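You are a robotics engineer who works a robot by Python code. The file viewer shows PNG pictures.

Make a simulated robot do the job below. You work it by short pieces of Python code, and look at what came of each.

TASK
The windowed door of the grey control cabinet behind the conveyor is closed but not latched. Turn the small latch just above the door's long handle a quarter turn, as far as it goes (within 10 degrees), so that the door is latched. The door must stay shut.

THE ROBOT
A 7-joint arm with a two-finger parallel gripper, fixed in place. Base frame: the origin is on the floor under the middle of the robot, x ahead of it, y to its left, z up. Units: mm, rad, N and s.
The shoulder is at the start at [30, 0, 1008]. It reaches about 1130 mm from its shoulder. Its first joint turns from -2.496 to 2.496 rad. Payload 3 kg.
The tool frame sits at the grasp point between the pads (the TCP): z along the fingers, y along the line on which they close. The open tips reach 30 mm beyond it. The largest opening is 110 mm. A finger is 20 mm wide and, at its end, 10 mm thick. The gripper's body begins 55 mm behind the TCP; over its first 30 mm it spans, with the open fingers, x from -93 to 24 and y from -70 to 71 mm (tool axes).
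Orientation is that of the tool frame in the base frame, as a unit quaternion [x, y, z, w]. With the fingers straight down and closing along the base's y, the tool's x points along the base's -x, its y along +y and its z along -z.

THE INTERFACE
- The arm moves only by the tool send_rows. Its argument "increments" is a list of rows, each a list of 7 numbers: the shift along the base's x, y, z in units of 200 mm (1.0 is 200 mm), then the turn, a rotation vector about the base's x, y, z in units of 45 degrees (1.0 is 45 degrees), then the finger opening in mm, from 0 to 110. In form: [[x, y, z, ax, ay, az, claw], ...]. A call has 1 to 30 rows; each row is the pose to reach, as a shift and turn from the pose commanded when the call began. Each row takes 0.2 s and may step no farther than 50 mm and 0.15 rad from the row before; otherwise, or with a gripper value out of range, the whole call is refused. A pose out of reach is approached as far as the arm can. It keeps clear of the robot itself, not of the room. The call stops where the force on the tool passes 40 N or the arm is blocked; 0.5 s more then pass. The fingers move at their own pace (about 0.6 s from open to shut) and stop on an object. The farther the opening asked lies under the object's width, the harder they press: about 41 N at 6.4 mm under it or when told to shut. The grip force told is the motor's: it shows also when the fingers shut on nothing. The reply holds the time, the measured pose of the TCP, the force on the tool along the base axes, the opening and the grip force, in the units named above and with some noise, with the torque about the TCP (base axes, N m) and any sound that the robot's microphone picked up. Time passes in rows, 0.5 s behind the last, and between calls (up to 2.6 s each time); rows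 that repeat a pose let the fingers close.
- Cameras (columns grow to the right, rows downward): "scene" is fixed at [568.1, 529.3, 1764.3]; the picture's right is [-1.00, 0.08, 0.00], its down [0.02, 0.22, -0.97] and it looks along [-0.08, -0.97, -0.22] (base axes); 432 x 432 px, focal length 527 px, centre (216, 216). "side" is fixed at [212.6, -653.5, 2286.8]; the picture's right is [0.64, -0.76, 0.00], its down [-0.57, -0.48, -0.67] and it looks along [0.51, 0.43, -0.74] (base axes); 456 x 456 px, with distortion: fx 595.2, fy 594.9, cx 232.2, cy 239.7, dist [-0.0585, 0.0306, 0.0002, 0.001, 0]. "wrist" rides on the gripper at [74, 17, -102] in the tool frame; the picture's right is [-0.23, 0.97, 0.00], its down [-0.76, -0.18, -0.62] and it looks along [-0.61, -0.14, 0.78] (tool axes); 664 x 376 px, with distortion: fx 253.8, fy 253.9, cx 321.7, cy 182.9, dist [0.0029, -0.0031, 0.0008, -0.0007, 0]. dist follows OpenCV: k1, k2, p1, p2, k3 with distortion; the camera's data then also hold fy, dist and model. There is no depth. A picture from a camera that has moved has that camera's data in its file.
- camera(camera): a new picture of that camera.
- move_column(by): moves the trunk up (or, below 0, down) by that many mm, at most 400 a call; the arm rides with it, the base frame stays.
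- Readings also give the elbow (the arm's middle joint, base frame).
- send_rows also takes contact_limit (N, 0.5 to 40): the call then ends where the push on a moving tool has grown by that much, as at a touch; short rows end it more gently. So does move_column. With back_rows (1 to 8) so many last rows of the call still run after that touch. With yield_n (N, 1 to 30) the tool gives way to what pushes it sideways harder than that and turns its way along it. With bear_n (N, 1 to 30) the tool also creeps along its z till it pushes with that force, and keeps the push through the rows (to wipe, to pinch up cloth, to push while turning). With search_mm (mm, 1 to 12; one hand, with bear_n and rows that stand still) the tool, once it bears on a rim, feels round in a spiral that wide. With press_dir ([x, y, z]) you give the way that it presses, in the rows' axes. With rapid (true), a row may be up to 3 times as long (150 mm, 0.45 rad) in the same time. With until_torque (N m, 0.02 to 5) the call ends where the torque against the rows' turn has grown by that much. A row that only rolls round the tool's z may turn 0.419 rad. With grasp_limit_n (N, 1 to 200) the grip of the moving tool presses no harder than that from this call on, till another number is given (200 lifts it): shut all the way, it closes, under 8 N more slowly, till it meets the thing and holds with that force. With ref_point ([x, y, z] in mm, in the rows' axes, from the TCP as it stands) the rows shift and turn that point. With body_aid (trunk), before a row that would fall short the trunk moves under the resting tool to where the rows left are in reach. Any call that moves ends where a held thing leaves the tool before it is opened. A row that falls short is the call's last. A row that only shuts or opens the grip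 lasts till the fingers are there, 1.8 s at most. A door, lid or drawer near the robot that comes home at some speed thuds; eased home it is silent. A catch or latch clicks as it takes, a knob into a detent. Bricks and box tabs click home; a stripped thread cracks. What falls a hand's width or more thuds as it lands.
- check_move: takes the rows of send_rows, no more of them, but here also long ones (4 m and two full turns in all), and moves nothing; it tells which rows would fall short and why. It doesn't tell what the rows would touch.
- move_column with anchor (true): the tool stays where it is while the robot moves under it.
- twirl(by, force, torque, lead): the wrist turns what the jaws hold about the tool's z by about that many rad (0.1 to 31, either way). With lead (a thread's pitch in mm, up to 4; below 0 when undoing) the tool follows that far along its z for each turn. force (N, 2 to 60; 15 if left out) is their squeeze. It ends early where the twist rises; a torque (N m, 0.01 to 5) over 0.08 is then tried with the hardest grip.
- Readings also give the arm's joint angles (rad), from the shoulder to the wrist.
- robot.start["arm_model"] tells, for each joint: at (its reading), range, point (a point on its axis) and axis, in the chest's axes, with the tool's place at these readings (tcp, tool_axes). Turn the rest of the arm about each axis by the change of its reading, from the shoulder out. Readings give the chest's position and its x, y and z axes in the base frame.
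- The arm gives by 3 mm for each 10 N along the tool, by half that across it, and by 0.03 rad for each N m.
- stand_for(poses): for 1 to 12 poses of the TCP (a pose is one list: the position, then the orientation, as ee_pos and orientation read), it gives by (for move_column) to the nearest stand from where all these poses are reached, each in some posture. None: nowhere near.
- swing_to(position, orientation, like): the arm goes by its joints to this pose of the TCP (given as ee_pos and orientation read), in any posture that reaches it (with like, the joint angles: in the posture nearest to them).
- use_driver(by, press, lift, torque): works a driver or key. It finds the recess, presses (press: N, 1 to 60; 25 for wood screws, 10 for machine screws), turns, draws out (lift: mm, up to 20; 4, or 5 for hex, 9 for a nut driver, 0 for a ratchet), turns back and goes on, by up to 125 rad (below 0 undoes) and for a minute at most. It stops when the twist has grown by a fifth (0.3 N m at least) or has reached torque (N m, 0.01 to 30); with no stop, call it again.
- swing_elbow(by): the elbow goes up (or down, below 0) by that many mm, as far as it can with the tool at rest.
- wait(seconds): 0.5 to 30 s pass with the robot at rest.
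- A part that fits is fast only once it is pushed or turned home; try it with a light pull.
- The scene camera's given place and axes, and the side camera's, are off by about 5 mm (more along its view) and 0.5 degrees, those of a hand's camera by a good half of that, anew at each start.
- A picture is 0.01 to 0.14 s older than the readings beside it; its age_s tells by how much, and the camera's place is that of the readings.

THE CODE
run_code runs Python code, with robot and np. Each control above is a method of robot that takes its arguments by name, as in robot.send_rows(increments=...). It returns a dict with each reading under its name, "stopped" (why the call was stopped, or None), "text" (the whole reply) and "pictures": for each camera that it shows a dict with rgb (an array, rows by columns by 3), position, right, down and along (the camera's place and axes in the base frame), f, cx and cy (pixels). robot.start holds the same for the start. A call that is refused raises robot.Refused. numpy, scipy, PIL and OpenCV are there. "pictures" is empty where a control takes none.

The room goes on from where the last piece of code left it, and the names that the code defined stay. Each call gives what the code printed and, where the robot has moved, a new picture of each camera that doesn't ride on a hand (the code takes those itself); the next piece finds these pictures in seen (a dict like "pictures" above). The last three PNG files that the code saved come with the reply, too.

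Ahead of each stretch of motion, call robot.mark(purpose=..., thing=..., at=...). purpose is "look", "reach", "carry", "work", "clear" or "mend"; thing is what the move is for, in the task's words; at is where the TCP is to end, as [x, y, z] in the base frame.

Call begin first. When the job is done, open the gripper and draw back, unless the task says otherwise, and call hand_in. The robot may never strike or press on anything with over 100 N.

Request:
begin()

```text
The code runs in /workdir/runs/start0.
clock: 0.0
ee_pos: [369.3, -21.2, 1423.3]
orientation: [0.0, 1.0, 0.0, 0.0]
force: [-0.8, 0.1, -0.1]
moment: [-0.01, -0.04, 0.0]
width: 109.9
grasp_force: 0.0
joint angles: [-0.047, -0.007, 0.049, 0.283, -0.108, 0.677, 0.002]
elbow: [131.5, -22.0, 1634.1]
trunk travel left (down, up): [-387.0, 103.0]
chest position: [0.7, -0.4, 1092.4]
chest axes: [[1.0, 0.0, -0.0003], [0.0, 1.0, 0.0], [0.0003, 0.0, 1.0]]
at 0 s; pictures: scene, side
```

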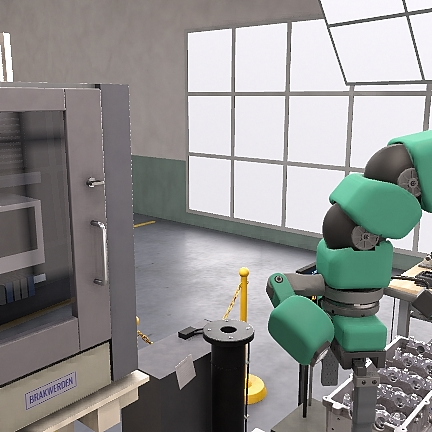

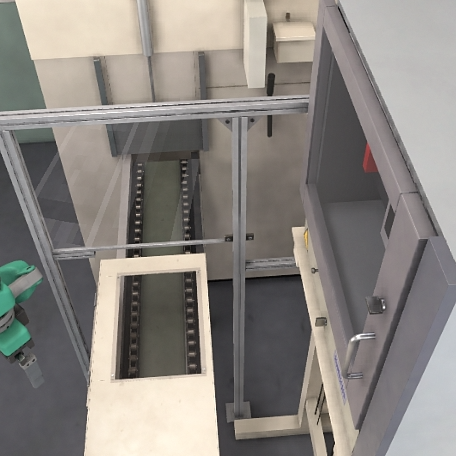

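```python
from PIL import Image
import cv2, json
s=robot.start
print(s.keys())
print(s['arm_model'])
for k,p in s['pictures'].items():
    print(k,{a:b for a,b in p.items() if a!='rgb'})
def crop(rgb,box,scale,name):
    im=Image.fromarray(rgb).crop(box)
    im=im.resize((im.width*scale,im.height*scale),Image.BICUBIC); im.save(name)
crop(s['pictures']['scene']['rgb'],(50,150,150,310),6,'a.png')
crop(s['pictures']['side']['rgb'],(320,270,420,400),7,'b.png')
w=robot.camera(camera='wrist')
print(w['text'])
pw=w['pictures']['wrist']
print({a:b for a,b in pw.items() if a!='rgb'})
Image.fromarray(pw['rgb']).save('c.png')
```

```text
dict_keys(['stopped', 'text', 'clock', 'ee_pos', 'orientation', 'force', 'moment', 'width', 'grasp_force', 'joint angles', 'elbow', 'trunk travel left (down, up)', 'chest position', 'chest axes', 'pictures', 'arm_model'])
{'at': [-0.04712, -0.00768, 0.04817, 0.28327, -0.10769, 0.67649, 0.00122], 'range': [[-2.46091, 2.46091], [-0.41888, 0.64577], [-0.62832, 0.62832], [-0.29671, 0.64577], [-2.86234, 2.86234], [-0.68068, 0.68068], [-3.00197, 3.00197]], 'point': [[29.7, 0.0, -83.5], [28.0, -0.1, 145.4], [24.8, -3.7, 289.2], [132.7, -22.7, 540.0], [197.2, -22.6, 571.9], [369.2, -22.3, 528.3], [369.2, -22.3, 468.3]], 'axis': [[0.0003, 0.0, -1.0], [-0.1411, 2.9967, -0.0001], [1.9972, 0.094, 0.0471], [-0.1963, 3.9766, 0.3852], [0.8964, 0.0013, 0.4433], [-0.0044, 3.0, 0.0], [0.0004, 0.0, -1.0]], 'slides': [False, False, False, False, False, False, False], 'tcp': [369.3, -22.3, 333.3], 'tool_axes': [[-1.0, -0.0002, -0.0004], [-0.0002, 1.0, 0.0], [0.0004, 0.0, -1.0]]}
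scene {'position': array([ 568.1,  529.3, 1764.3]), 'right': array([-0.9968,  0.0793,  0.    ]), 'down': array([ 0.0177,  0.2219, -0.9749]), 'along': array([-0.0773, -0.9718, -0.2226]), 'f': 527.3, 'cx': 216.0, 'cy': 216.0, 'age_s': 0.067}
wrist {'position': array([ 297.6,   -6.7, 1525.7]), 'right': array([2.265e-01, 9.740e-01, 8.000e-04]), 'down': array([ 0.7622, -0.1777,  0.6225]), 'along': array([ 0.6065, -0.1404, -0.7827]), 'f': 253.8, 'cx': 321.7, 'cy': 182.9, 'fy': 253.9, 'dist': array([ 0.0029, -0.0031,  0.0008, -0.0007,  0.    ]), 'model': 'radial', 'age_s': 0.045}
side {'position': array([ 212.6, -653.5, 2286.8]), 'right': array([ 0.6442, -0.7649,  0.    ]), 'down': array([-0.5662, -0.4769, -0.6723]), 'along': array([ 0.5142,  0.4331, -0.7402]), 'f': 595.2, 'cx': 232.2, 'cy': 239.7, 'fy': 594.9, 'dist': array([-0.0585,  0.0306,  0.0002,  0.001 ,  0.    ]), 'model': 'radial', 'age_s': 0.058}
taken
{'position': array([ 297.6,   -6.7, 1525.7]), 'right': array([2.265e-01, 9.740e-01, 8.000e-04]), 'down': array([ 0.7622, -0.1777,  0.6225]), 'along': array([ 0.6065, -0.1404, -0.7827]), 'f': 253.8, 'cx': 321.7, 'cy': 182.9, 'fy': 253.9, 'dist': array([ 0.0029, -0.0031,  0.0008, -0.0007,  0.    ]), 'model': 'radial', 'age_s': 0.045}
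at 0 s; pictures: a.png, b.png, c.png
```

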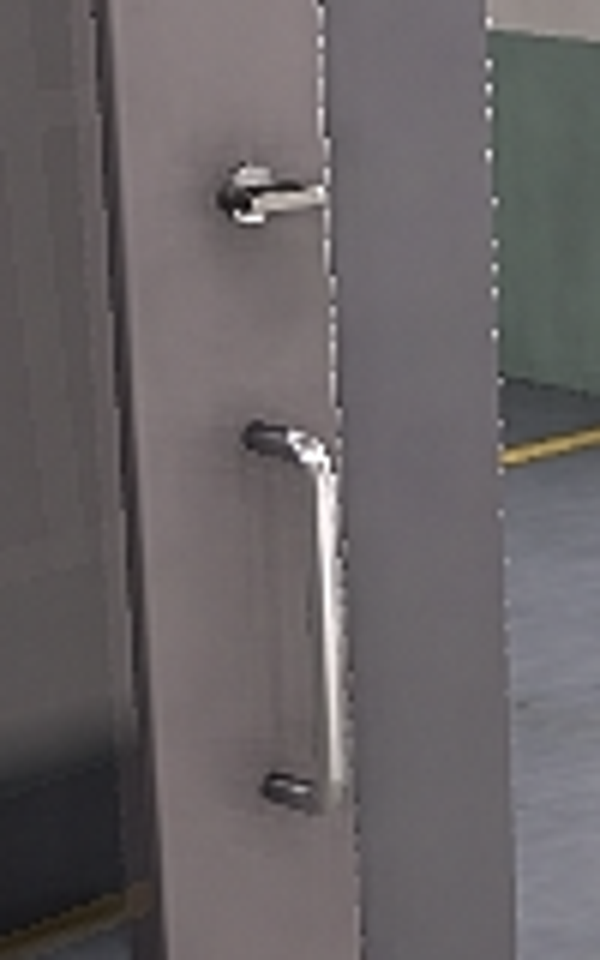

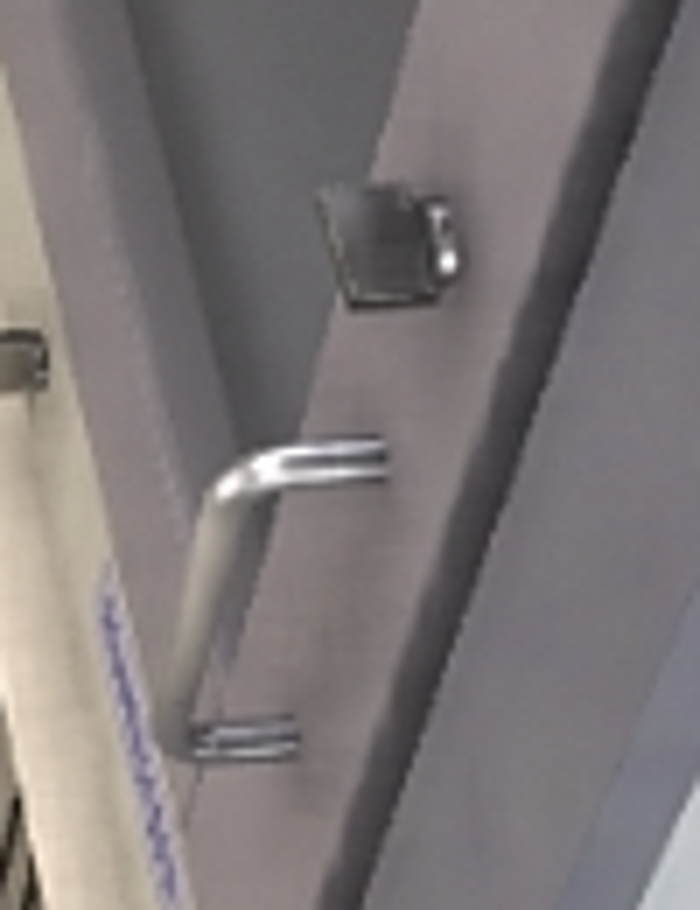

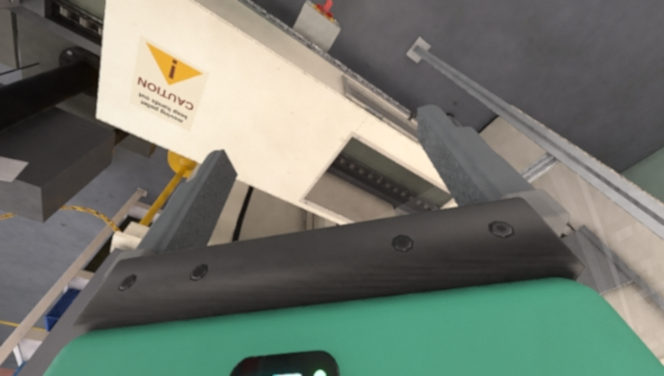

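```python
def ray(p,uv):
    u,v=uv
    K=np.array([[p['f'],0,p['cx']],[0,p.get('fy',p['f']),p['cy']],[0,0,1.]])
    d=np.array(p.get('dist',np.zeros(5)),float)
    x,y=cv2.undistortPoints(np.array([[[u,v]]],float),K,d)[0,0]
    r=x*p['right']+y*p['down']+p['along']
    return np.array(p['position'],float), r/np.linalg.norm(r)
def proj(p,X):
    X=np.atleast_2d(X)-p['position']
    c=np.stack([X@p['right'],X@p['down'],X@p['along']],1)
    K=np.array([[p['f'],0,p['cx']],[0,p.get('fy',p['f']),p['cy']],[0,0,1.]])
    d=np.array(p.get('dist',np.zeros(5)),float)
    return cv2.projectPoints(c,np.zeros(3),np.zeros(3),K,d)[0][:,0]
def tri(obs):
    A=np.zeros((3,3));b=np.zeros(3);rs=[]
    for p,uv in obs:
        o,r=ray(p,uv);M=np.eye(3)-np.outer(r,r);A+=M;b+=M@o;rs.append((o,M))
    X=np.linalg.solve(A,b)
    return X,[round(float(np.linalg.norm(M@(X-o))),1) for o,M in rs]
sc=s['pictures']['scene'];sd=s['pictures']['side']
A=lambda x,y:(50+x/6-.5,150+y/6-.5)
B=lambda x,y:(320+x/7-.5,270+y/7-.5)
for n,a,b in [('latch base',(243,193),(440,240)),('h top',(253,437),(385,458)),('h bot',(272,789),(298,738)),('wing far tip',(255,203),(320,187)),('wing near tip',(325,195),(352,303)),('bar top',(322,470),(222,495)),('bar bot',(333,795),(170,740))]:
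    print(n,tri([(sc,A(*a)),(sd,B(*b))]))
Image.fromarray(sc['rgb']).resize((1296,1296),Image.BICUBIC).save('a.png')
Image.fromarray(sd['rgb']).resize((1368,1368),Image.BICUBIC).save('b.png')
```

```text
latch base (array([ 731.10668977, -495.29360652, 1602.24926235]), [0.2, 0.2])
h top (array([ 733.01712151, -497.56368436, 1521.22731184]), [0.9, 0.9])
h bot (array([ 733.52631087, -498.14433844, 1399.14274853]), [1.3, 1.3])
wing far tip (array([ 724.44255835, -470.0482388 , 1603.69360416]), [1.4, 1.4])
wing near tip (array([ 704.9909724 , -489.91785424, 1602.56536737]), [1.0, 1.0])
bar top (array([ 707.19598424, -473.8476548 , 1515.02173607]), [0.0, 0.0])
bar bot (array([ 710.30594557, -475.89118992, 1404.43035117]), [1.4, 1.4])
at 0 s; pictures: a.png, b.png
```

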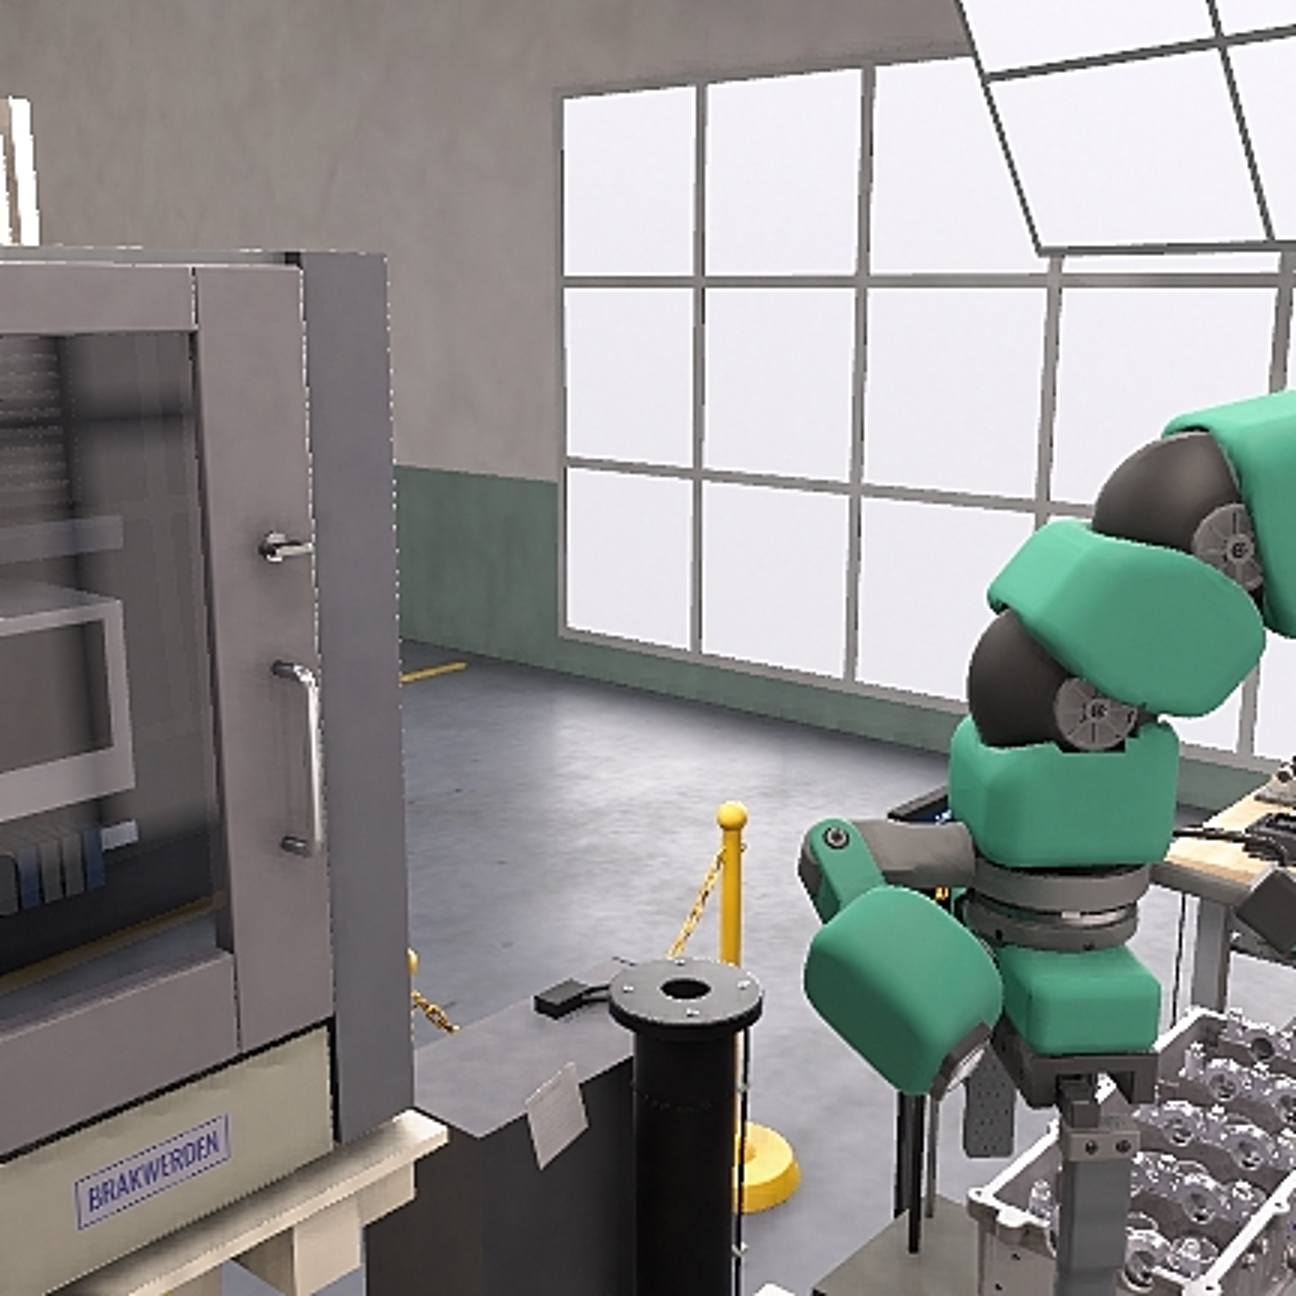

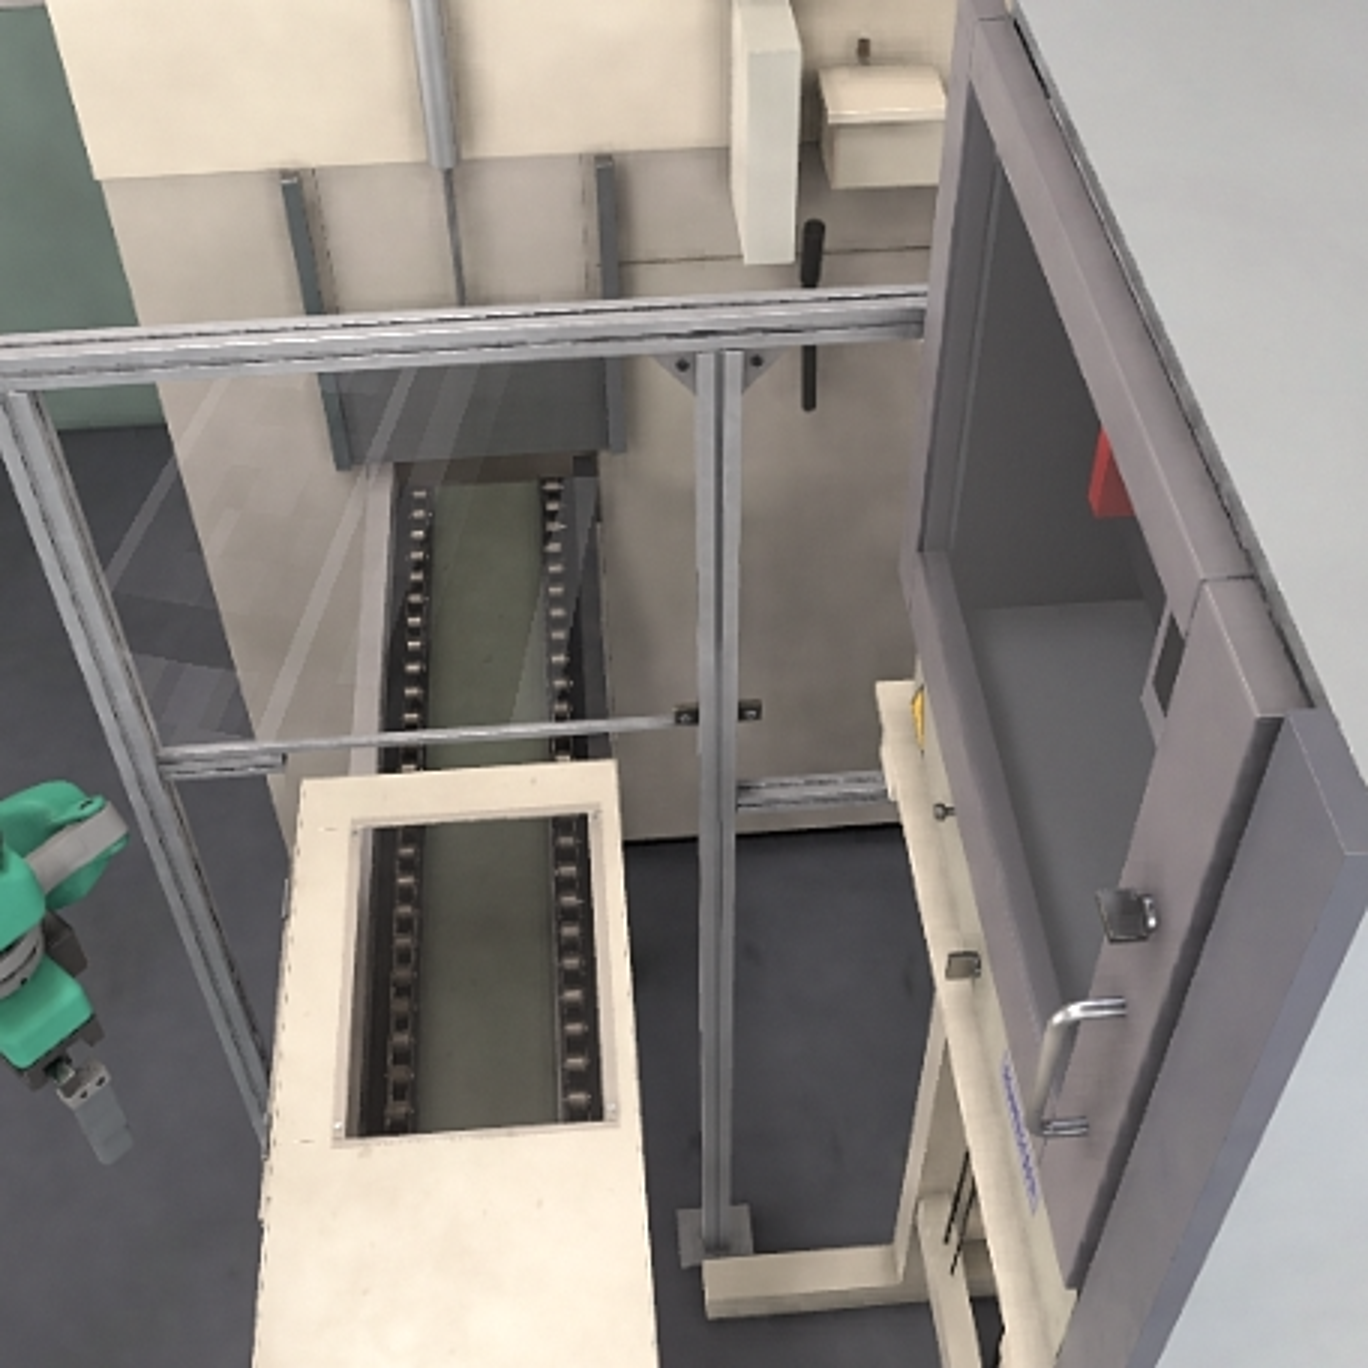

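```python
C=lambda x,y:(x/3-.5,y/3-.5)
P1,e=tri([(sc,C(300,267)),(sd,C(1254,716))]);print(P1,e)
P2,e=tri([(sc,C(195,268)),(sd,C(1201,582))]);print(P2,e)
P3,e=tri([(sc,C(334,1014)),(sd,C(1066,1284))]);print(P3,e)
def atz(p,uv,z):
    o,r=ray(p,uv);return o+r*(z-o[2])/r[2]
for z,a,b,p in [(P1[2],C(1254,716),C(976,20),sd),(P3[2],C(334,1014),C(0,1156),sc)]:
    a=atz(p,a,z);b=atz(p,b,z);d=b-a;print(a,b,np.degrees(np.arctan2(d[1],d[0])))
# conveyor cover edges, rail
for a,b in [(C(615,760),C(658,1360)),(C(301,778),C(254,1360)),(C(301,778),C(615,760)),(C(0,338),C(925,287))]:
    a=atz(sd,a,1000);b=atz(sd,b,1000);d=b-a;print(a,b,np.degrees(np.arctan2(d[1],d[0])))
```

```text
[ 707.38180823 -518.87356072 1777.43533615] [0.1, 0.1]
[ 762.39743345 -464.90664595 1776.17413387] [0.0, 0.0]
[ 711.38231426 -521.68505871 1263.62540141] [2.6, 2.6]
[ 707.26665261 -518.89754235 1777.43533615] [1115.46326795 -113.66395907 1777.43533615] 44.791293117632605
[ 708.68959515 -519.08411303 1263.62540141] [ 884.22196855 -344.5410498  1263.62540141] 44.838083052324386
[1016.51764944  127.35783096 1000.        ] [ 599.22946082 -288.90589762 1000.        ] -135.07041817743385
[ 807.3839816   340.33418007 1000.        ] [ 405.10073039  -61.05238566 1000.        ] -135.06392708952302
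[ 807.3839816   340.33418007 1000.        ] [1016.51764944  127.35783096 1000.        ] -45.521578092375464
[1039.83027506 1163.44644624 1000.        ] [1852.94550487  355.76436475 1000.        ] -44.80793693303838
at 0 s; pictures: none, as the robot has not moved
```

```python
from scipy.spatial.transform import Rotation as Rot
from scipy.optimize import least_squares
th=np.radians(44.85)
n=np.array([-np.sin(th),np.cos(th),0]); za=-n; rt=np.array([-np.cos(th),-np.sin(th),0]); up=np.array([0,0,1.])
L=np.array([731.1,-495.3,1602.5])
def Rtool(roll):  # roll 0: tool x down ; + = clockwise seen from robot
    x=-up; y=np.cross(za,x)
    return Rot.from_matrix(np.stack([x,y,za],1))*Rot.from_rotvec([0,0,np.radians(roll)])
am=s['arm_model']
def fk(q,chest=None,full=False):
    chest=np.array(s['chest position']) if chest is None else chest
    R=np.eye(3);t=np.zeros(3);pts=[]
    for i in range(7):
        p=np.array(am['point'][i]);a=np.array(am['axis'][i])
        pts.append(R@p+t+chest)
        Ri=Rot.from_rotvec(a*(q[i]-am['at'][i])).as_matrix()
        t=t+R@(p-Ri@p);R=R@Ri
    P=R@np.array(am['tcp'])+t+chest;Rt=R@np.array(am['tool_axes']).T
    return (P,Rt,pts) if full else (P,Rt)
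rg=np.array(am['range'])
def ik(P,R,q0,chest=None):
    def f(q):
        p,r=fk(q,chest)
        return np.r_[(p-P),300*Rot.from_matrix(r@R.as_matrix().T).as_rotvec(),2*(q-q0)*np.linalg.norm(am['axis'],axis=1)]
    r=least_squares(f,np.clip(q0,rg[:,0]+1e-3,rg[:,1]-1e-3),bounds=(rg[:,0],rg[:,1]))
    return r.x,np.linalg.norm(r.fun[:6])
q0=np.array(am['at'])
G=L+n*38
for roll in [-180,-90,0,90,180]:
    q,e=ik(G,Rtool(roll),q0);print(roll,q.round(2),round(e,1))
    print(robot.stand_for(poses=[list(G)+list(Rtool(roll).as_quat())])['text'])
def rows_to(P0,R0,poses):
    return [list((np.array(P)-P0)/200)+list((R*R0.inv()).as_rotvec()/np.radians(45))+[float(w)] for P,R,w in poses]
P0=np.array(s['ee_pos']);R0=Rot.from_quat(s['orientation'])
for r0 in [-90,90]:
  for d in [-90,90]:
    print(r0,d,robot.check_move(increments=rows_to(P0,R0,[(G+n*100,Rtool(r0),40),(G,Rtool(r0),40),(G,Rtool(r0+d/2),40),(G,Rtool(r0+d),40)]))['text'])
```

```text
-180 [ 0.7   0.24 -0.08  0.24 -2.86  0.06 -0.16] 94.4
by: 100.0
-90 [ 0.55  0.26 -0.03 -0.05 -0.29  0.32 -1.37] 80.4
by: 100.0
0 [ 0.55  0.26 -0.03 -0.05 -0.29  0.32  0.2 ] 80.4
by: 100.0
90 [ 0.55  0.26 -0.03 -0.05 -0.29  0.32  1.77] 80.5
by: 100.0
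180 [ 0.7   0.24 -0.08  0.24 -2.86  0.06 -0.16] 94.4
by: 100.0
-90 -90 every row is in reach
-90 90 every row is in reach
90 -90 every row is in reach
90 90 would fall short: row 3, 4 (row 3: the arm can't take that pose from this posture; short by 2.0 mm and 5.219 rad; another posture of the arm reaches the last pose; with body_aid the robot looks for a place from which the rows are in reach)
at 0 s; pictures: scene, side
```

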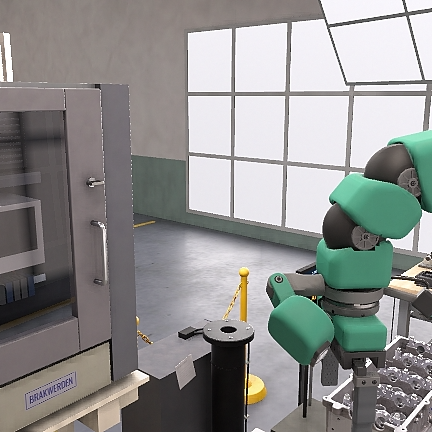

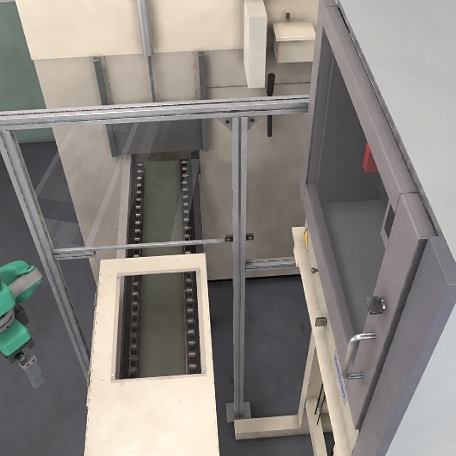

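```python
for ex in [0,10,20,30,40,60]:
    print(ex,robot.check_move(increments=rows_to(P0,R0,[(G+n*100,Rtool(-90),40),(G-n*ex,Rtool(-90),40)]))['text'])
for dz in [-50,-100]:
  for ex in [0,20,40,60,80]:
    print(dz,ex,robot.check_move(increments=rows_to(P0,R0,[(G+n*100+up*dz,Rtool(-90),40),(G-n*ex+up*dz,Rtool(-90),40)]))['text'])
for r in [-185,-190,-195,-200]:
    print(r,robot.check_move(increments=rows_to(P0,R0,[(G+n*100,Rtool(-90),40),(G,Rtool(-90),40),(G,Rtool(-140),40),(G,Rtool(r),40)]))['text'])
```

```text
0 every row is in reach
10 every row is in reach
20 every row is in reach
30 would fall short: row 2 (row 2: the arm can't take that pose from this posture; short by 4.0 mm and 0.0 rad; the last pose is in reach with the trunk moved by 50.0 mm; with body_aid the robot looks for a place from which the rows are in reach)
40 would fall short: row 2 (row 2: the arm can't take that pose from this posture; short by 14.0 mm and 0.0 rad; the last pose is in reach with the trunk moved by 50.0 mm; with body_aid the robot looks for a place from which the rows are in reach)
60 would fall short: row 2 (row 2: the arm can't take that pose from this posture; short by 37.0 mm and 0.0 rad; the last pose is in reach with the trunk moved by 100.0 mm; with body_aid the robot looks for a place from which the rows are in reach)
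-50 0 every row is in reach
-50 20 every row is in reach
-50 40 every row is in reach
-50 60 every row is in reach
-50 80 would fall short: row 2 (row 2: the arm can't take that pose from this posture; short by 21.0 mm and 0.0 rad; the last pose is in reach with the trunk moved by 50.0 mm; with body_aid the robot looks for a place from which the rows are in reach)
-100 0 every row is in reach
-100 20 every row is in reach
-100 40 every row is in reach
-100 60 every row is in reach
-100 80 every row is in reach
-185 every row is in reach
-190 every row is in reach
-195 every row is in reach
-200 every row is in reach
at 0 s; pictures: scene, side
```

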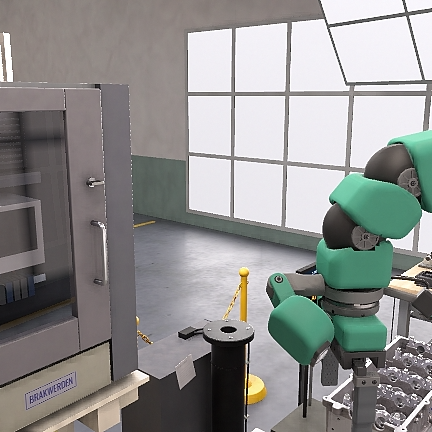

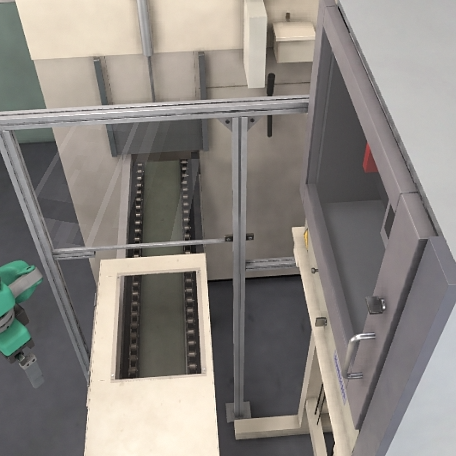

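```python
def path(Pa,Ra,wa,Pb,Rb,wb,N):
    rv=(Rb*Ra.inv()).as_rotvec();out=[]
    for i in range(1,N+1):
        t=i/N; u=0.5*t+0.5*(3*t*t-2*t**3)
        out.append((Pa+(Pb-Pa)*u,Rot.from_rotvec(rv*u)*Ra,wa+(wb-wa)*u))
    return out
pre=G+n*80
print(np.degrees((Rtool(-90)*R0.inv()).magnitude()))
robot.mark(purpose='reach',thing='small latch above the door handle',at=[float(v) for v in pre])
r=robot.move_column(by=95);print(r['text'])
Pc=P0+np.array([0,0,95.]) ; print(np.array(r['ee_pos'])-Pc)
Pc=np.array(r['ee_pos'])
rows=rows_to(Pc,R0,path(Pc,R0,110,pre,Rtool(-90),40,22))
c=robot.check_move(increments=rows);print(c['text'])
if 'every row' in c['text']:
    r=robot.send_rows(increments=rows);print(r['text'])
    w1=robot.camera(camera='wrist')['pictures']['wrist']
    Image.fromarray(w1['rgb']).resize((1328,752),Image.BICUBIC).save('c.png')
```

```text
98.36752103947406
clock: 1.7
ee_pos: [369.9, -22.2, 1516.2]
orientation: [0.0, 1.0, 0.0, -0.001]
force: [-0.4, 0.5, 0.6]
moment: [-0.01, 0.0, 0.0]
width: 109.9
grasp_force: 0.1
joint angles: [-0.047, -0.009, 0.047, 0.284, -0.106, 0.675, 0.002]
elbow: [130.3, -25.3, 1727.5]
trunk travel left (down, up): [-482.0, 8.0]
chest position: [0.8, 0.2, 1186.7]
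chest axes: [[1.0, 0.0, -0.0003], [0.0, 1.0, 0.0], [0.0003, 0.0, 1.0]]
[ 0.6 -1.  -2.1]
every row is in reach
clock: 7.1
ee_pos: [647.7, -410.5, 1606.0]
orientation: [0.27, -0.654, 0.654, -0.269]
force: [0.9, -0.3, 0.3]
moment: [-0.01, 0.01, -0.03]
width: 39.9
grasp_force: 0.1
joint angles: [1.0, 0.087, -0.374, 0.304, -0.733, 0.009, -0.124]
elbow: [308.3, -77.9, 1607.8]
joints allow a turn about the tool's z of: [4.712, -3.665]
trunk travel left (down, up): [-482.0, 8.0]
chest position: [1.0, 0.1, 1186.8]
chest axes: [[1.0, 0.0, -0.0004], [0.0, 1.0, 0.0001], [0.0004, -0.0001, 1.0]]
at 7 s; pictures: scene, side, c.png
```

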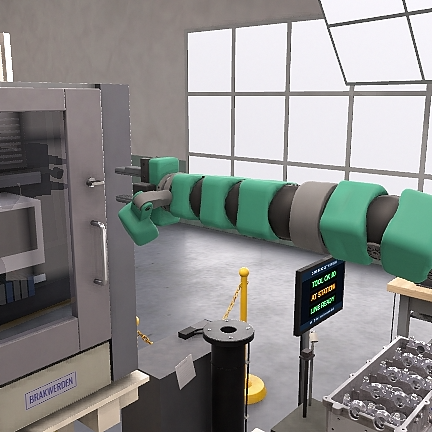

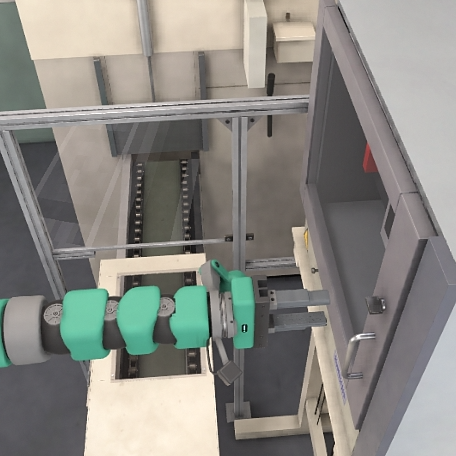

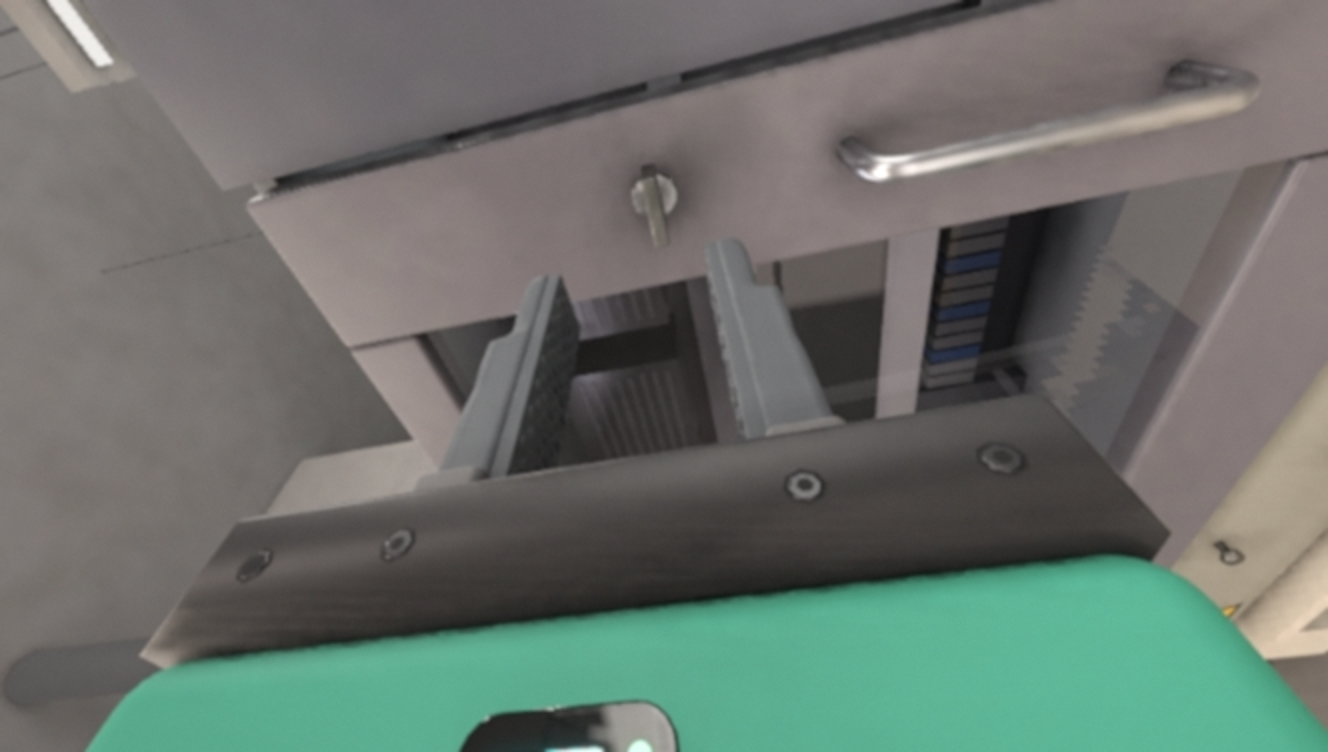

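```python
def avg(cam,N=6):
    ps=[robot.camera(camera=cam)['pictures'][cam] for _ in range(N)]
    p=dict(ps[-1]);p['rgb']=np.mean([q['rgb'] for q in ps],0).round().astype(np.uint8)
    for k in ['position','right','down','along']: p[k]=np.mean([q[k] for q in ps],0)
    return p
w1=avg('wrist');sc1=avg('scene');sd1=avg('side')
crop(w1['rgb'],(250,20,400,160),8,'a.png')
crop(sc1['rgb'],(75,150,175,220),12,'b.png')
crop(sd1['rgb'],(290,275,400,350),12,'c.png')
print(w1['position'],proj(w1,[L,L+n*22+rt*14,L+n*22-rt*14]))
```

```text
[ 523.6 -390.2 1587.9] [[324.0074189   91.2573039 ]
 [320.20434234  83.02741258]
 [327.93844159 116.82538272]]
at 7 s; pictures: a.png, b.png, c.png
```

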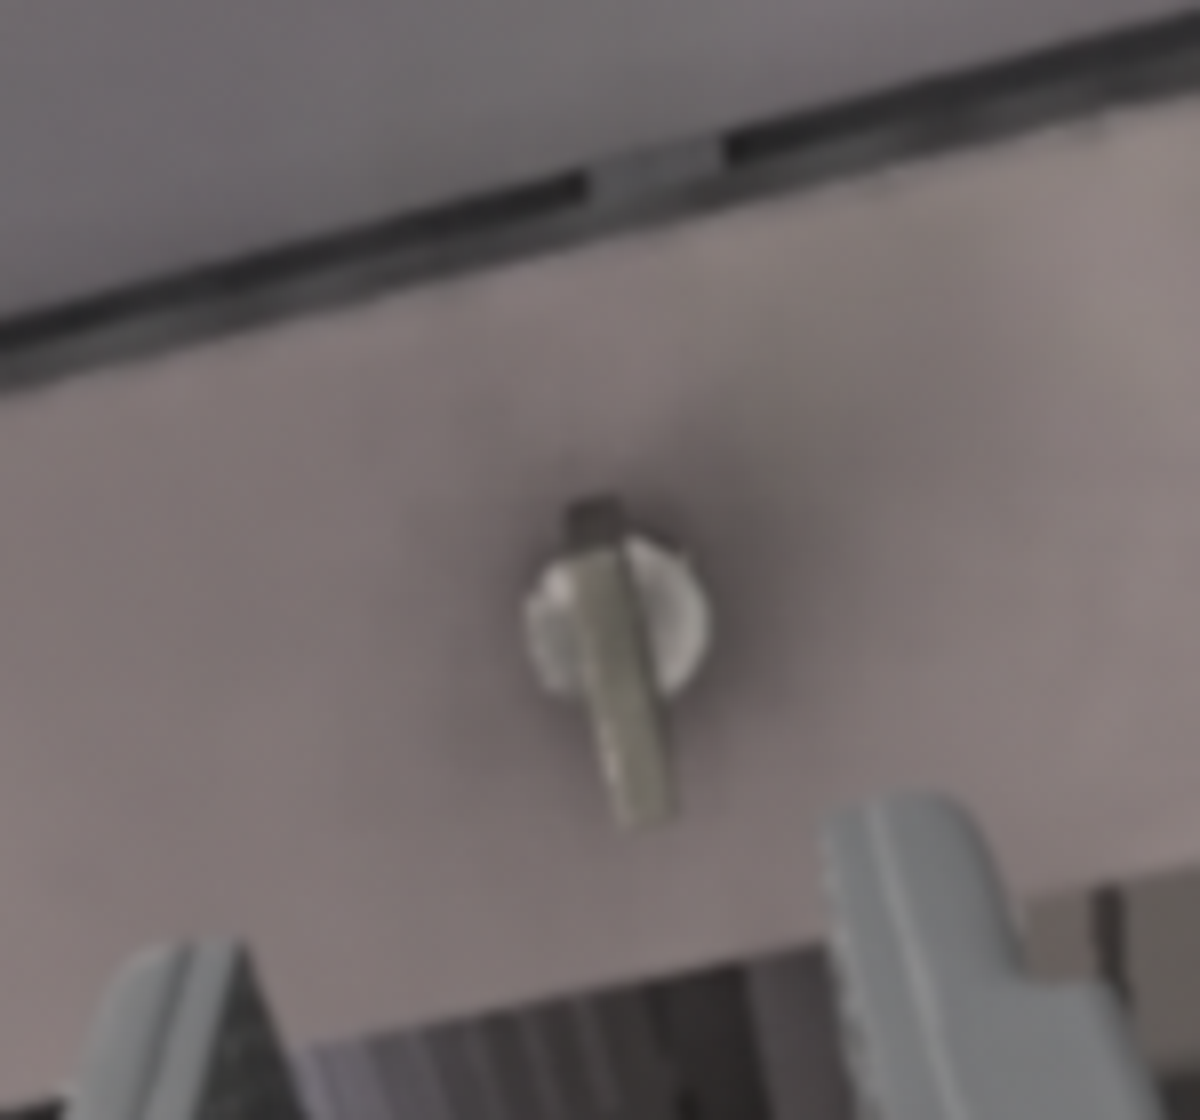

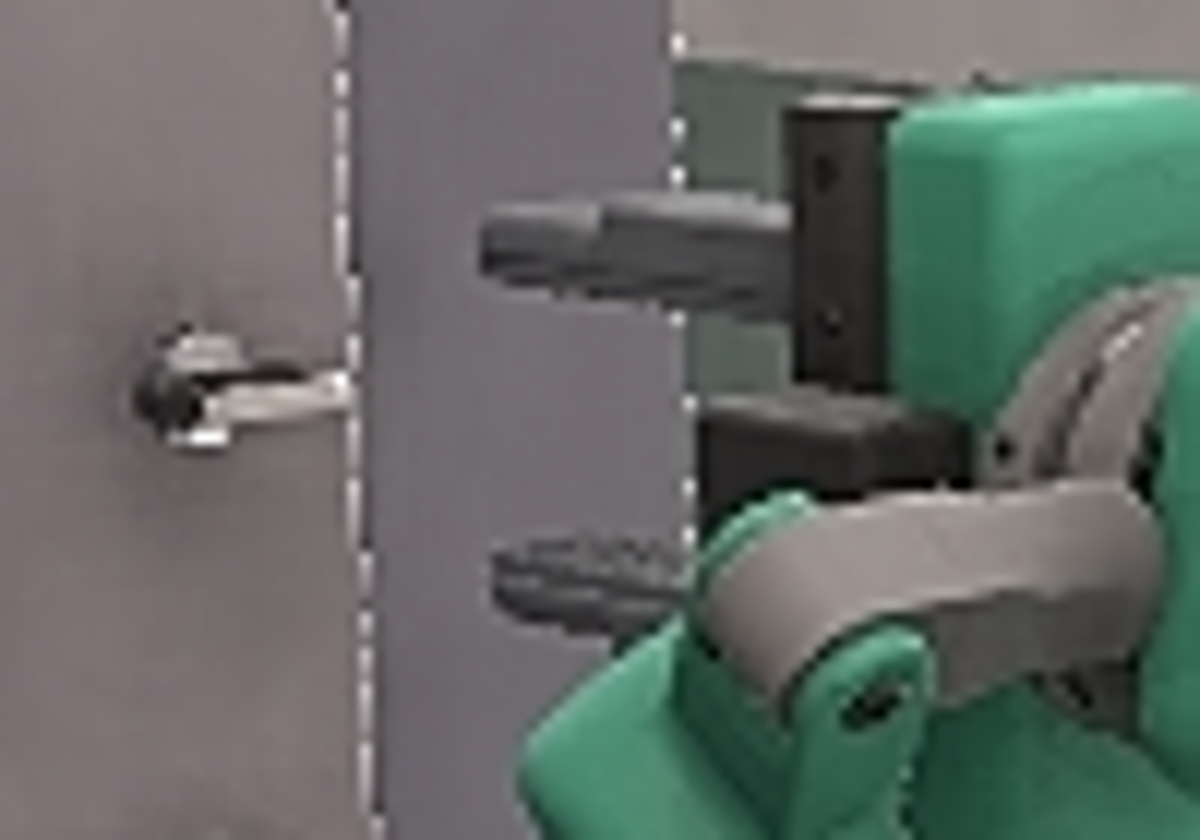

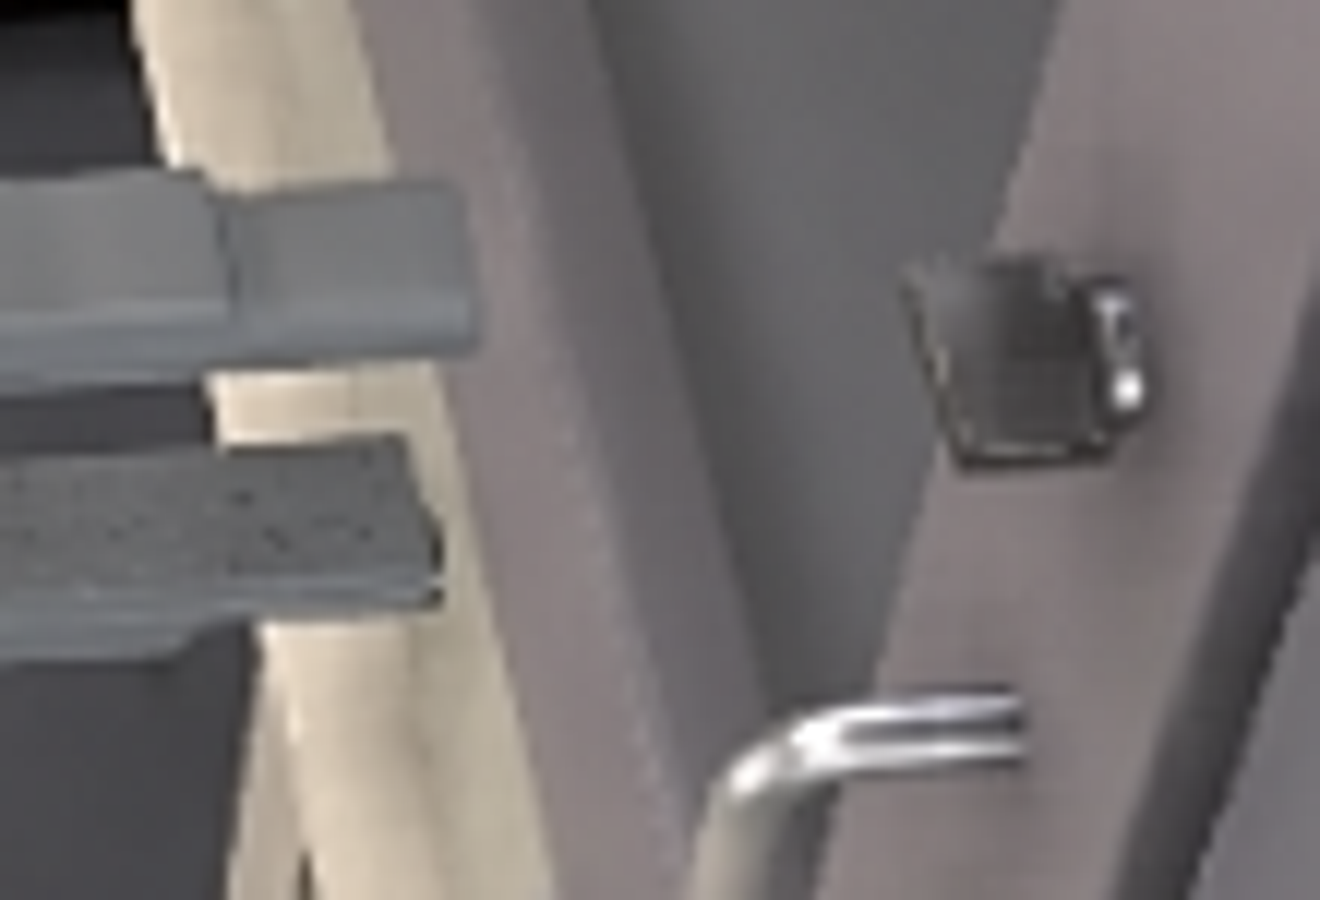

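```python
Pm=np.array(r['ee_pos']);Rm=Rot.from_quat(r['orientation'])
T=lambda v:Pm+Rm.apply(v)
cw=lambda x,y:np.array((250+x/8-.5,20+y/8-.5))
cs=lambda x,y:np.array((75+x/12-.5,150+y/12-.5))
cd=lambda x,y:np.array((290+x/12-.5,275+y/12-.5))
print(Rm.as_matrix().round(3))
for nm,p,f,o,sca in [('w',w1,cw,(250,20),8),('sc',sc1,cs,(75,150),12),('sd',sd1,cd,(290,275),12)]:
    print(nm)
    for v in [(10,-20,30),(-10,-20,30),(10,20,30),(-10,20,30),(10,-30,30),(-10,-30,30),(10,30,30),(-10,30,30)]:
        print(v,((proj(p,T(v))[0]+.5-o)*sca).round())
```

```text
[[-0.71  -0.001  0.705]
 [-0.705 -0.001 -0.71 ]
 [ 0.001 -1.    -0.001]]
w
(10, -20, 30) [262. 938.]
(-10, -20, 30) [ 343. 1160.]
(10, 20, 30) [808. 821.]
(-10, 20, 30) [ 849. 1061.]
(10, -30, 30) [131. 965.]
(-10, -30, 30) [ 222. 1184.]
(10, 30, 30) [951. 791.]
(-10, 30, 30) [ 982. 1035.]
sc
(10, -20, 30) [582. 284.]
(-10, -20, 30) [477. 299.]
(10, 20, 30) [592. 542.]
(-10, 20, 30) [489. 561.]
(10, -30, 30) [579. 219.]
(-10, -30, 30) [474. 232.]
(10, 30, 30) [595. 606.]
(-10, 30, 30) [492. 625.]
sd
(10, -20, 30) [410. 350.]
(-10, -20, 30) [379. 211.]
(10, 20, 30) [371. 551.]
(-10, 20, 30) [341. 413.]
(10, -30, 30) [420. 297.]
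(-10, -30, 30) [388. 158.]
(10, 30, 30) [362. 598.]
(-10, 30, 30) [332. 461.]
at 7 s; pictures: none, as the robot has not moved
```

```python
ow=np.array([0,-5])/8;osc=np.array([4,-17])/12;osd=np.array([63,17])/12
F=np.stack([rt,up,n])
def rel(X): return (F@(X-L)).round(1)
res={}
for nm,a,b,c in [('right',(595,555),(350,390),(957,458)),('left',(645,825),(205,405),(903,280)),('boss top',(618,622),(200,392),(1098,355))]:
    ob=[(w1,cw(*a)-ow),(sc1,cs(*b)-osc),(sd1,cd(*c)-osd)]
    X,e=tri(ob);res[nm]=X
    print(nm,X.round(1),e,rel(X),'pairs',rel(tri(ob[:2])[0]),rel(tri(ob[1:])[0]),rel(tri(ob[::2])[0]))
print('tcp',rel(Pm))
W=lambda x,y:np.array((x/2-.5,y/2-.5))
for nm,a,b,c in [('door corner',W(249,206),C(300,267),C(1254,716)),('seam',W(352,348),C(195,268),C(1201,582)),('h top',W(850,150),A(253,437),B(385,458)),('h bot',W(1183,76),A(272,789),B(298,738))]:
    ob=[(w1,a-ow),(sc1,np.array(b)-osc),(sd1,np.array(c)-osd)]
    X,e=tri(ob);print(nm,e,rel(X),'pairs',rel(tri(ob[:2])[0]),rel(tri(ob[1:])[0]),rel(tri(ob[::2])[0]))
```

```text
right [ 704.  -482.3 1600.7] [0.6, 0.2, 0.7] [10.  -1.8 28.4] pairs [10.5 -2.1 27.9] [ 9.6 -1.7 28.6] [10.  -1.7 28.3]
left [ 723.2 -463.  1601.3] [0.2, 0.6, 0.7] [-17.2  -1.2  28.5] pairs [-17.3  -1.   27.7] [-17.3  -1.3  28.5] [-16.6  -1.1  29.1]
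boss top [ 728.1 -486.9 1600.4] [0.7, 0.7, 0.4] [-3.8 -2.1  8.1] pairs [-3.6 -2.2  7.8] [-4.3 -2.5  8.2] [-3.5 -1.4  8.3]
tcp [ -0.7   3.5 118.9]
door corner [1.0, 0.2, 1.0] [ 29.6 172.4   4. ] pairs [ 30.3 172.4   3. ] [ 28.9 172.4   4.5] [ 29.8 172.5   4.1]
seam [0.2, 0.5, 0.5] [-48.2 171.6   4.6] pairs [-47.9 171.3   4.8] [-48.3 171.5   4.7] [-48.3 172.    4.5]
h top [0.4, 0.2, 0.3] [ -4.6 -82.9   3.4] pairs [ -4.5 -83.    3.6] [ -4.6 -82.7   3.4] [ -4.9 -83.3   3.1]
h bot [0.9, 0.5, 0.5] [  -4.7 -204.5    3.7] pairs [  -4.7 -204.2    4.4] [  -4.5 -204.     3.3] [  -5.5 -206.3    2.7]
at 7 s; pictures: none, as the robot has not moved
```

```python
def rectify(p,nn,c=(-3.7,-1.7),half=25,sc_=20):
    u=np.arange(-half,half,1/sc_)+.5/sc_
    U,V=np.meshgrid(u,-u)
    X=L+(U[...,None]+c[0])*rt+(V[...,None]+c[1])*up+nn*n
    uv=proj(p,X.reshape(-1,3)).reshape(U.shape+(2,)).astype(np.float32)
    return cv2.remap(p['rgb'],uv[...,0]+np.float32(ow[0]),uv[...,1]+np.float32(ow[1]),cv2.INTER_CUBIC)
im=rectify(w1,28.4)
im=np.clip((im.astype(float)-50)*2,0,255).astype(np.uint8)
for k in (440,500,560): cv2.line(im,(0,k),(150,k),(255,0,0),1);cv2.line(im,(850,k),(999,k),(255,0,0),1)
cv2.line(im,(500,0),(500,200),(255,0,0),1);cv2.line(im,(500,800),(500,999),(255,0,0),1)
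Image.fromarray(im).save('a.png')
Image.fromarray(rectify(w1,3.7,half=200,sc_=3)).save('b.png')
```

```text
at 7 s; pictures: a.png, b.png
```

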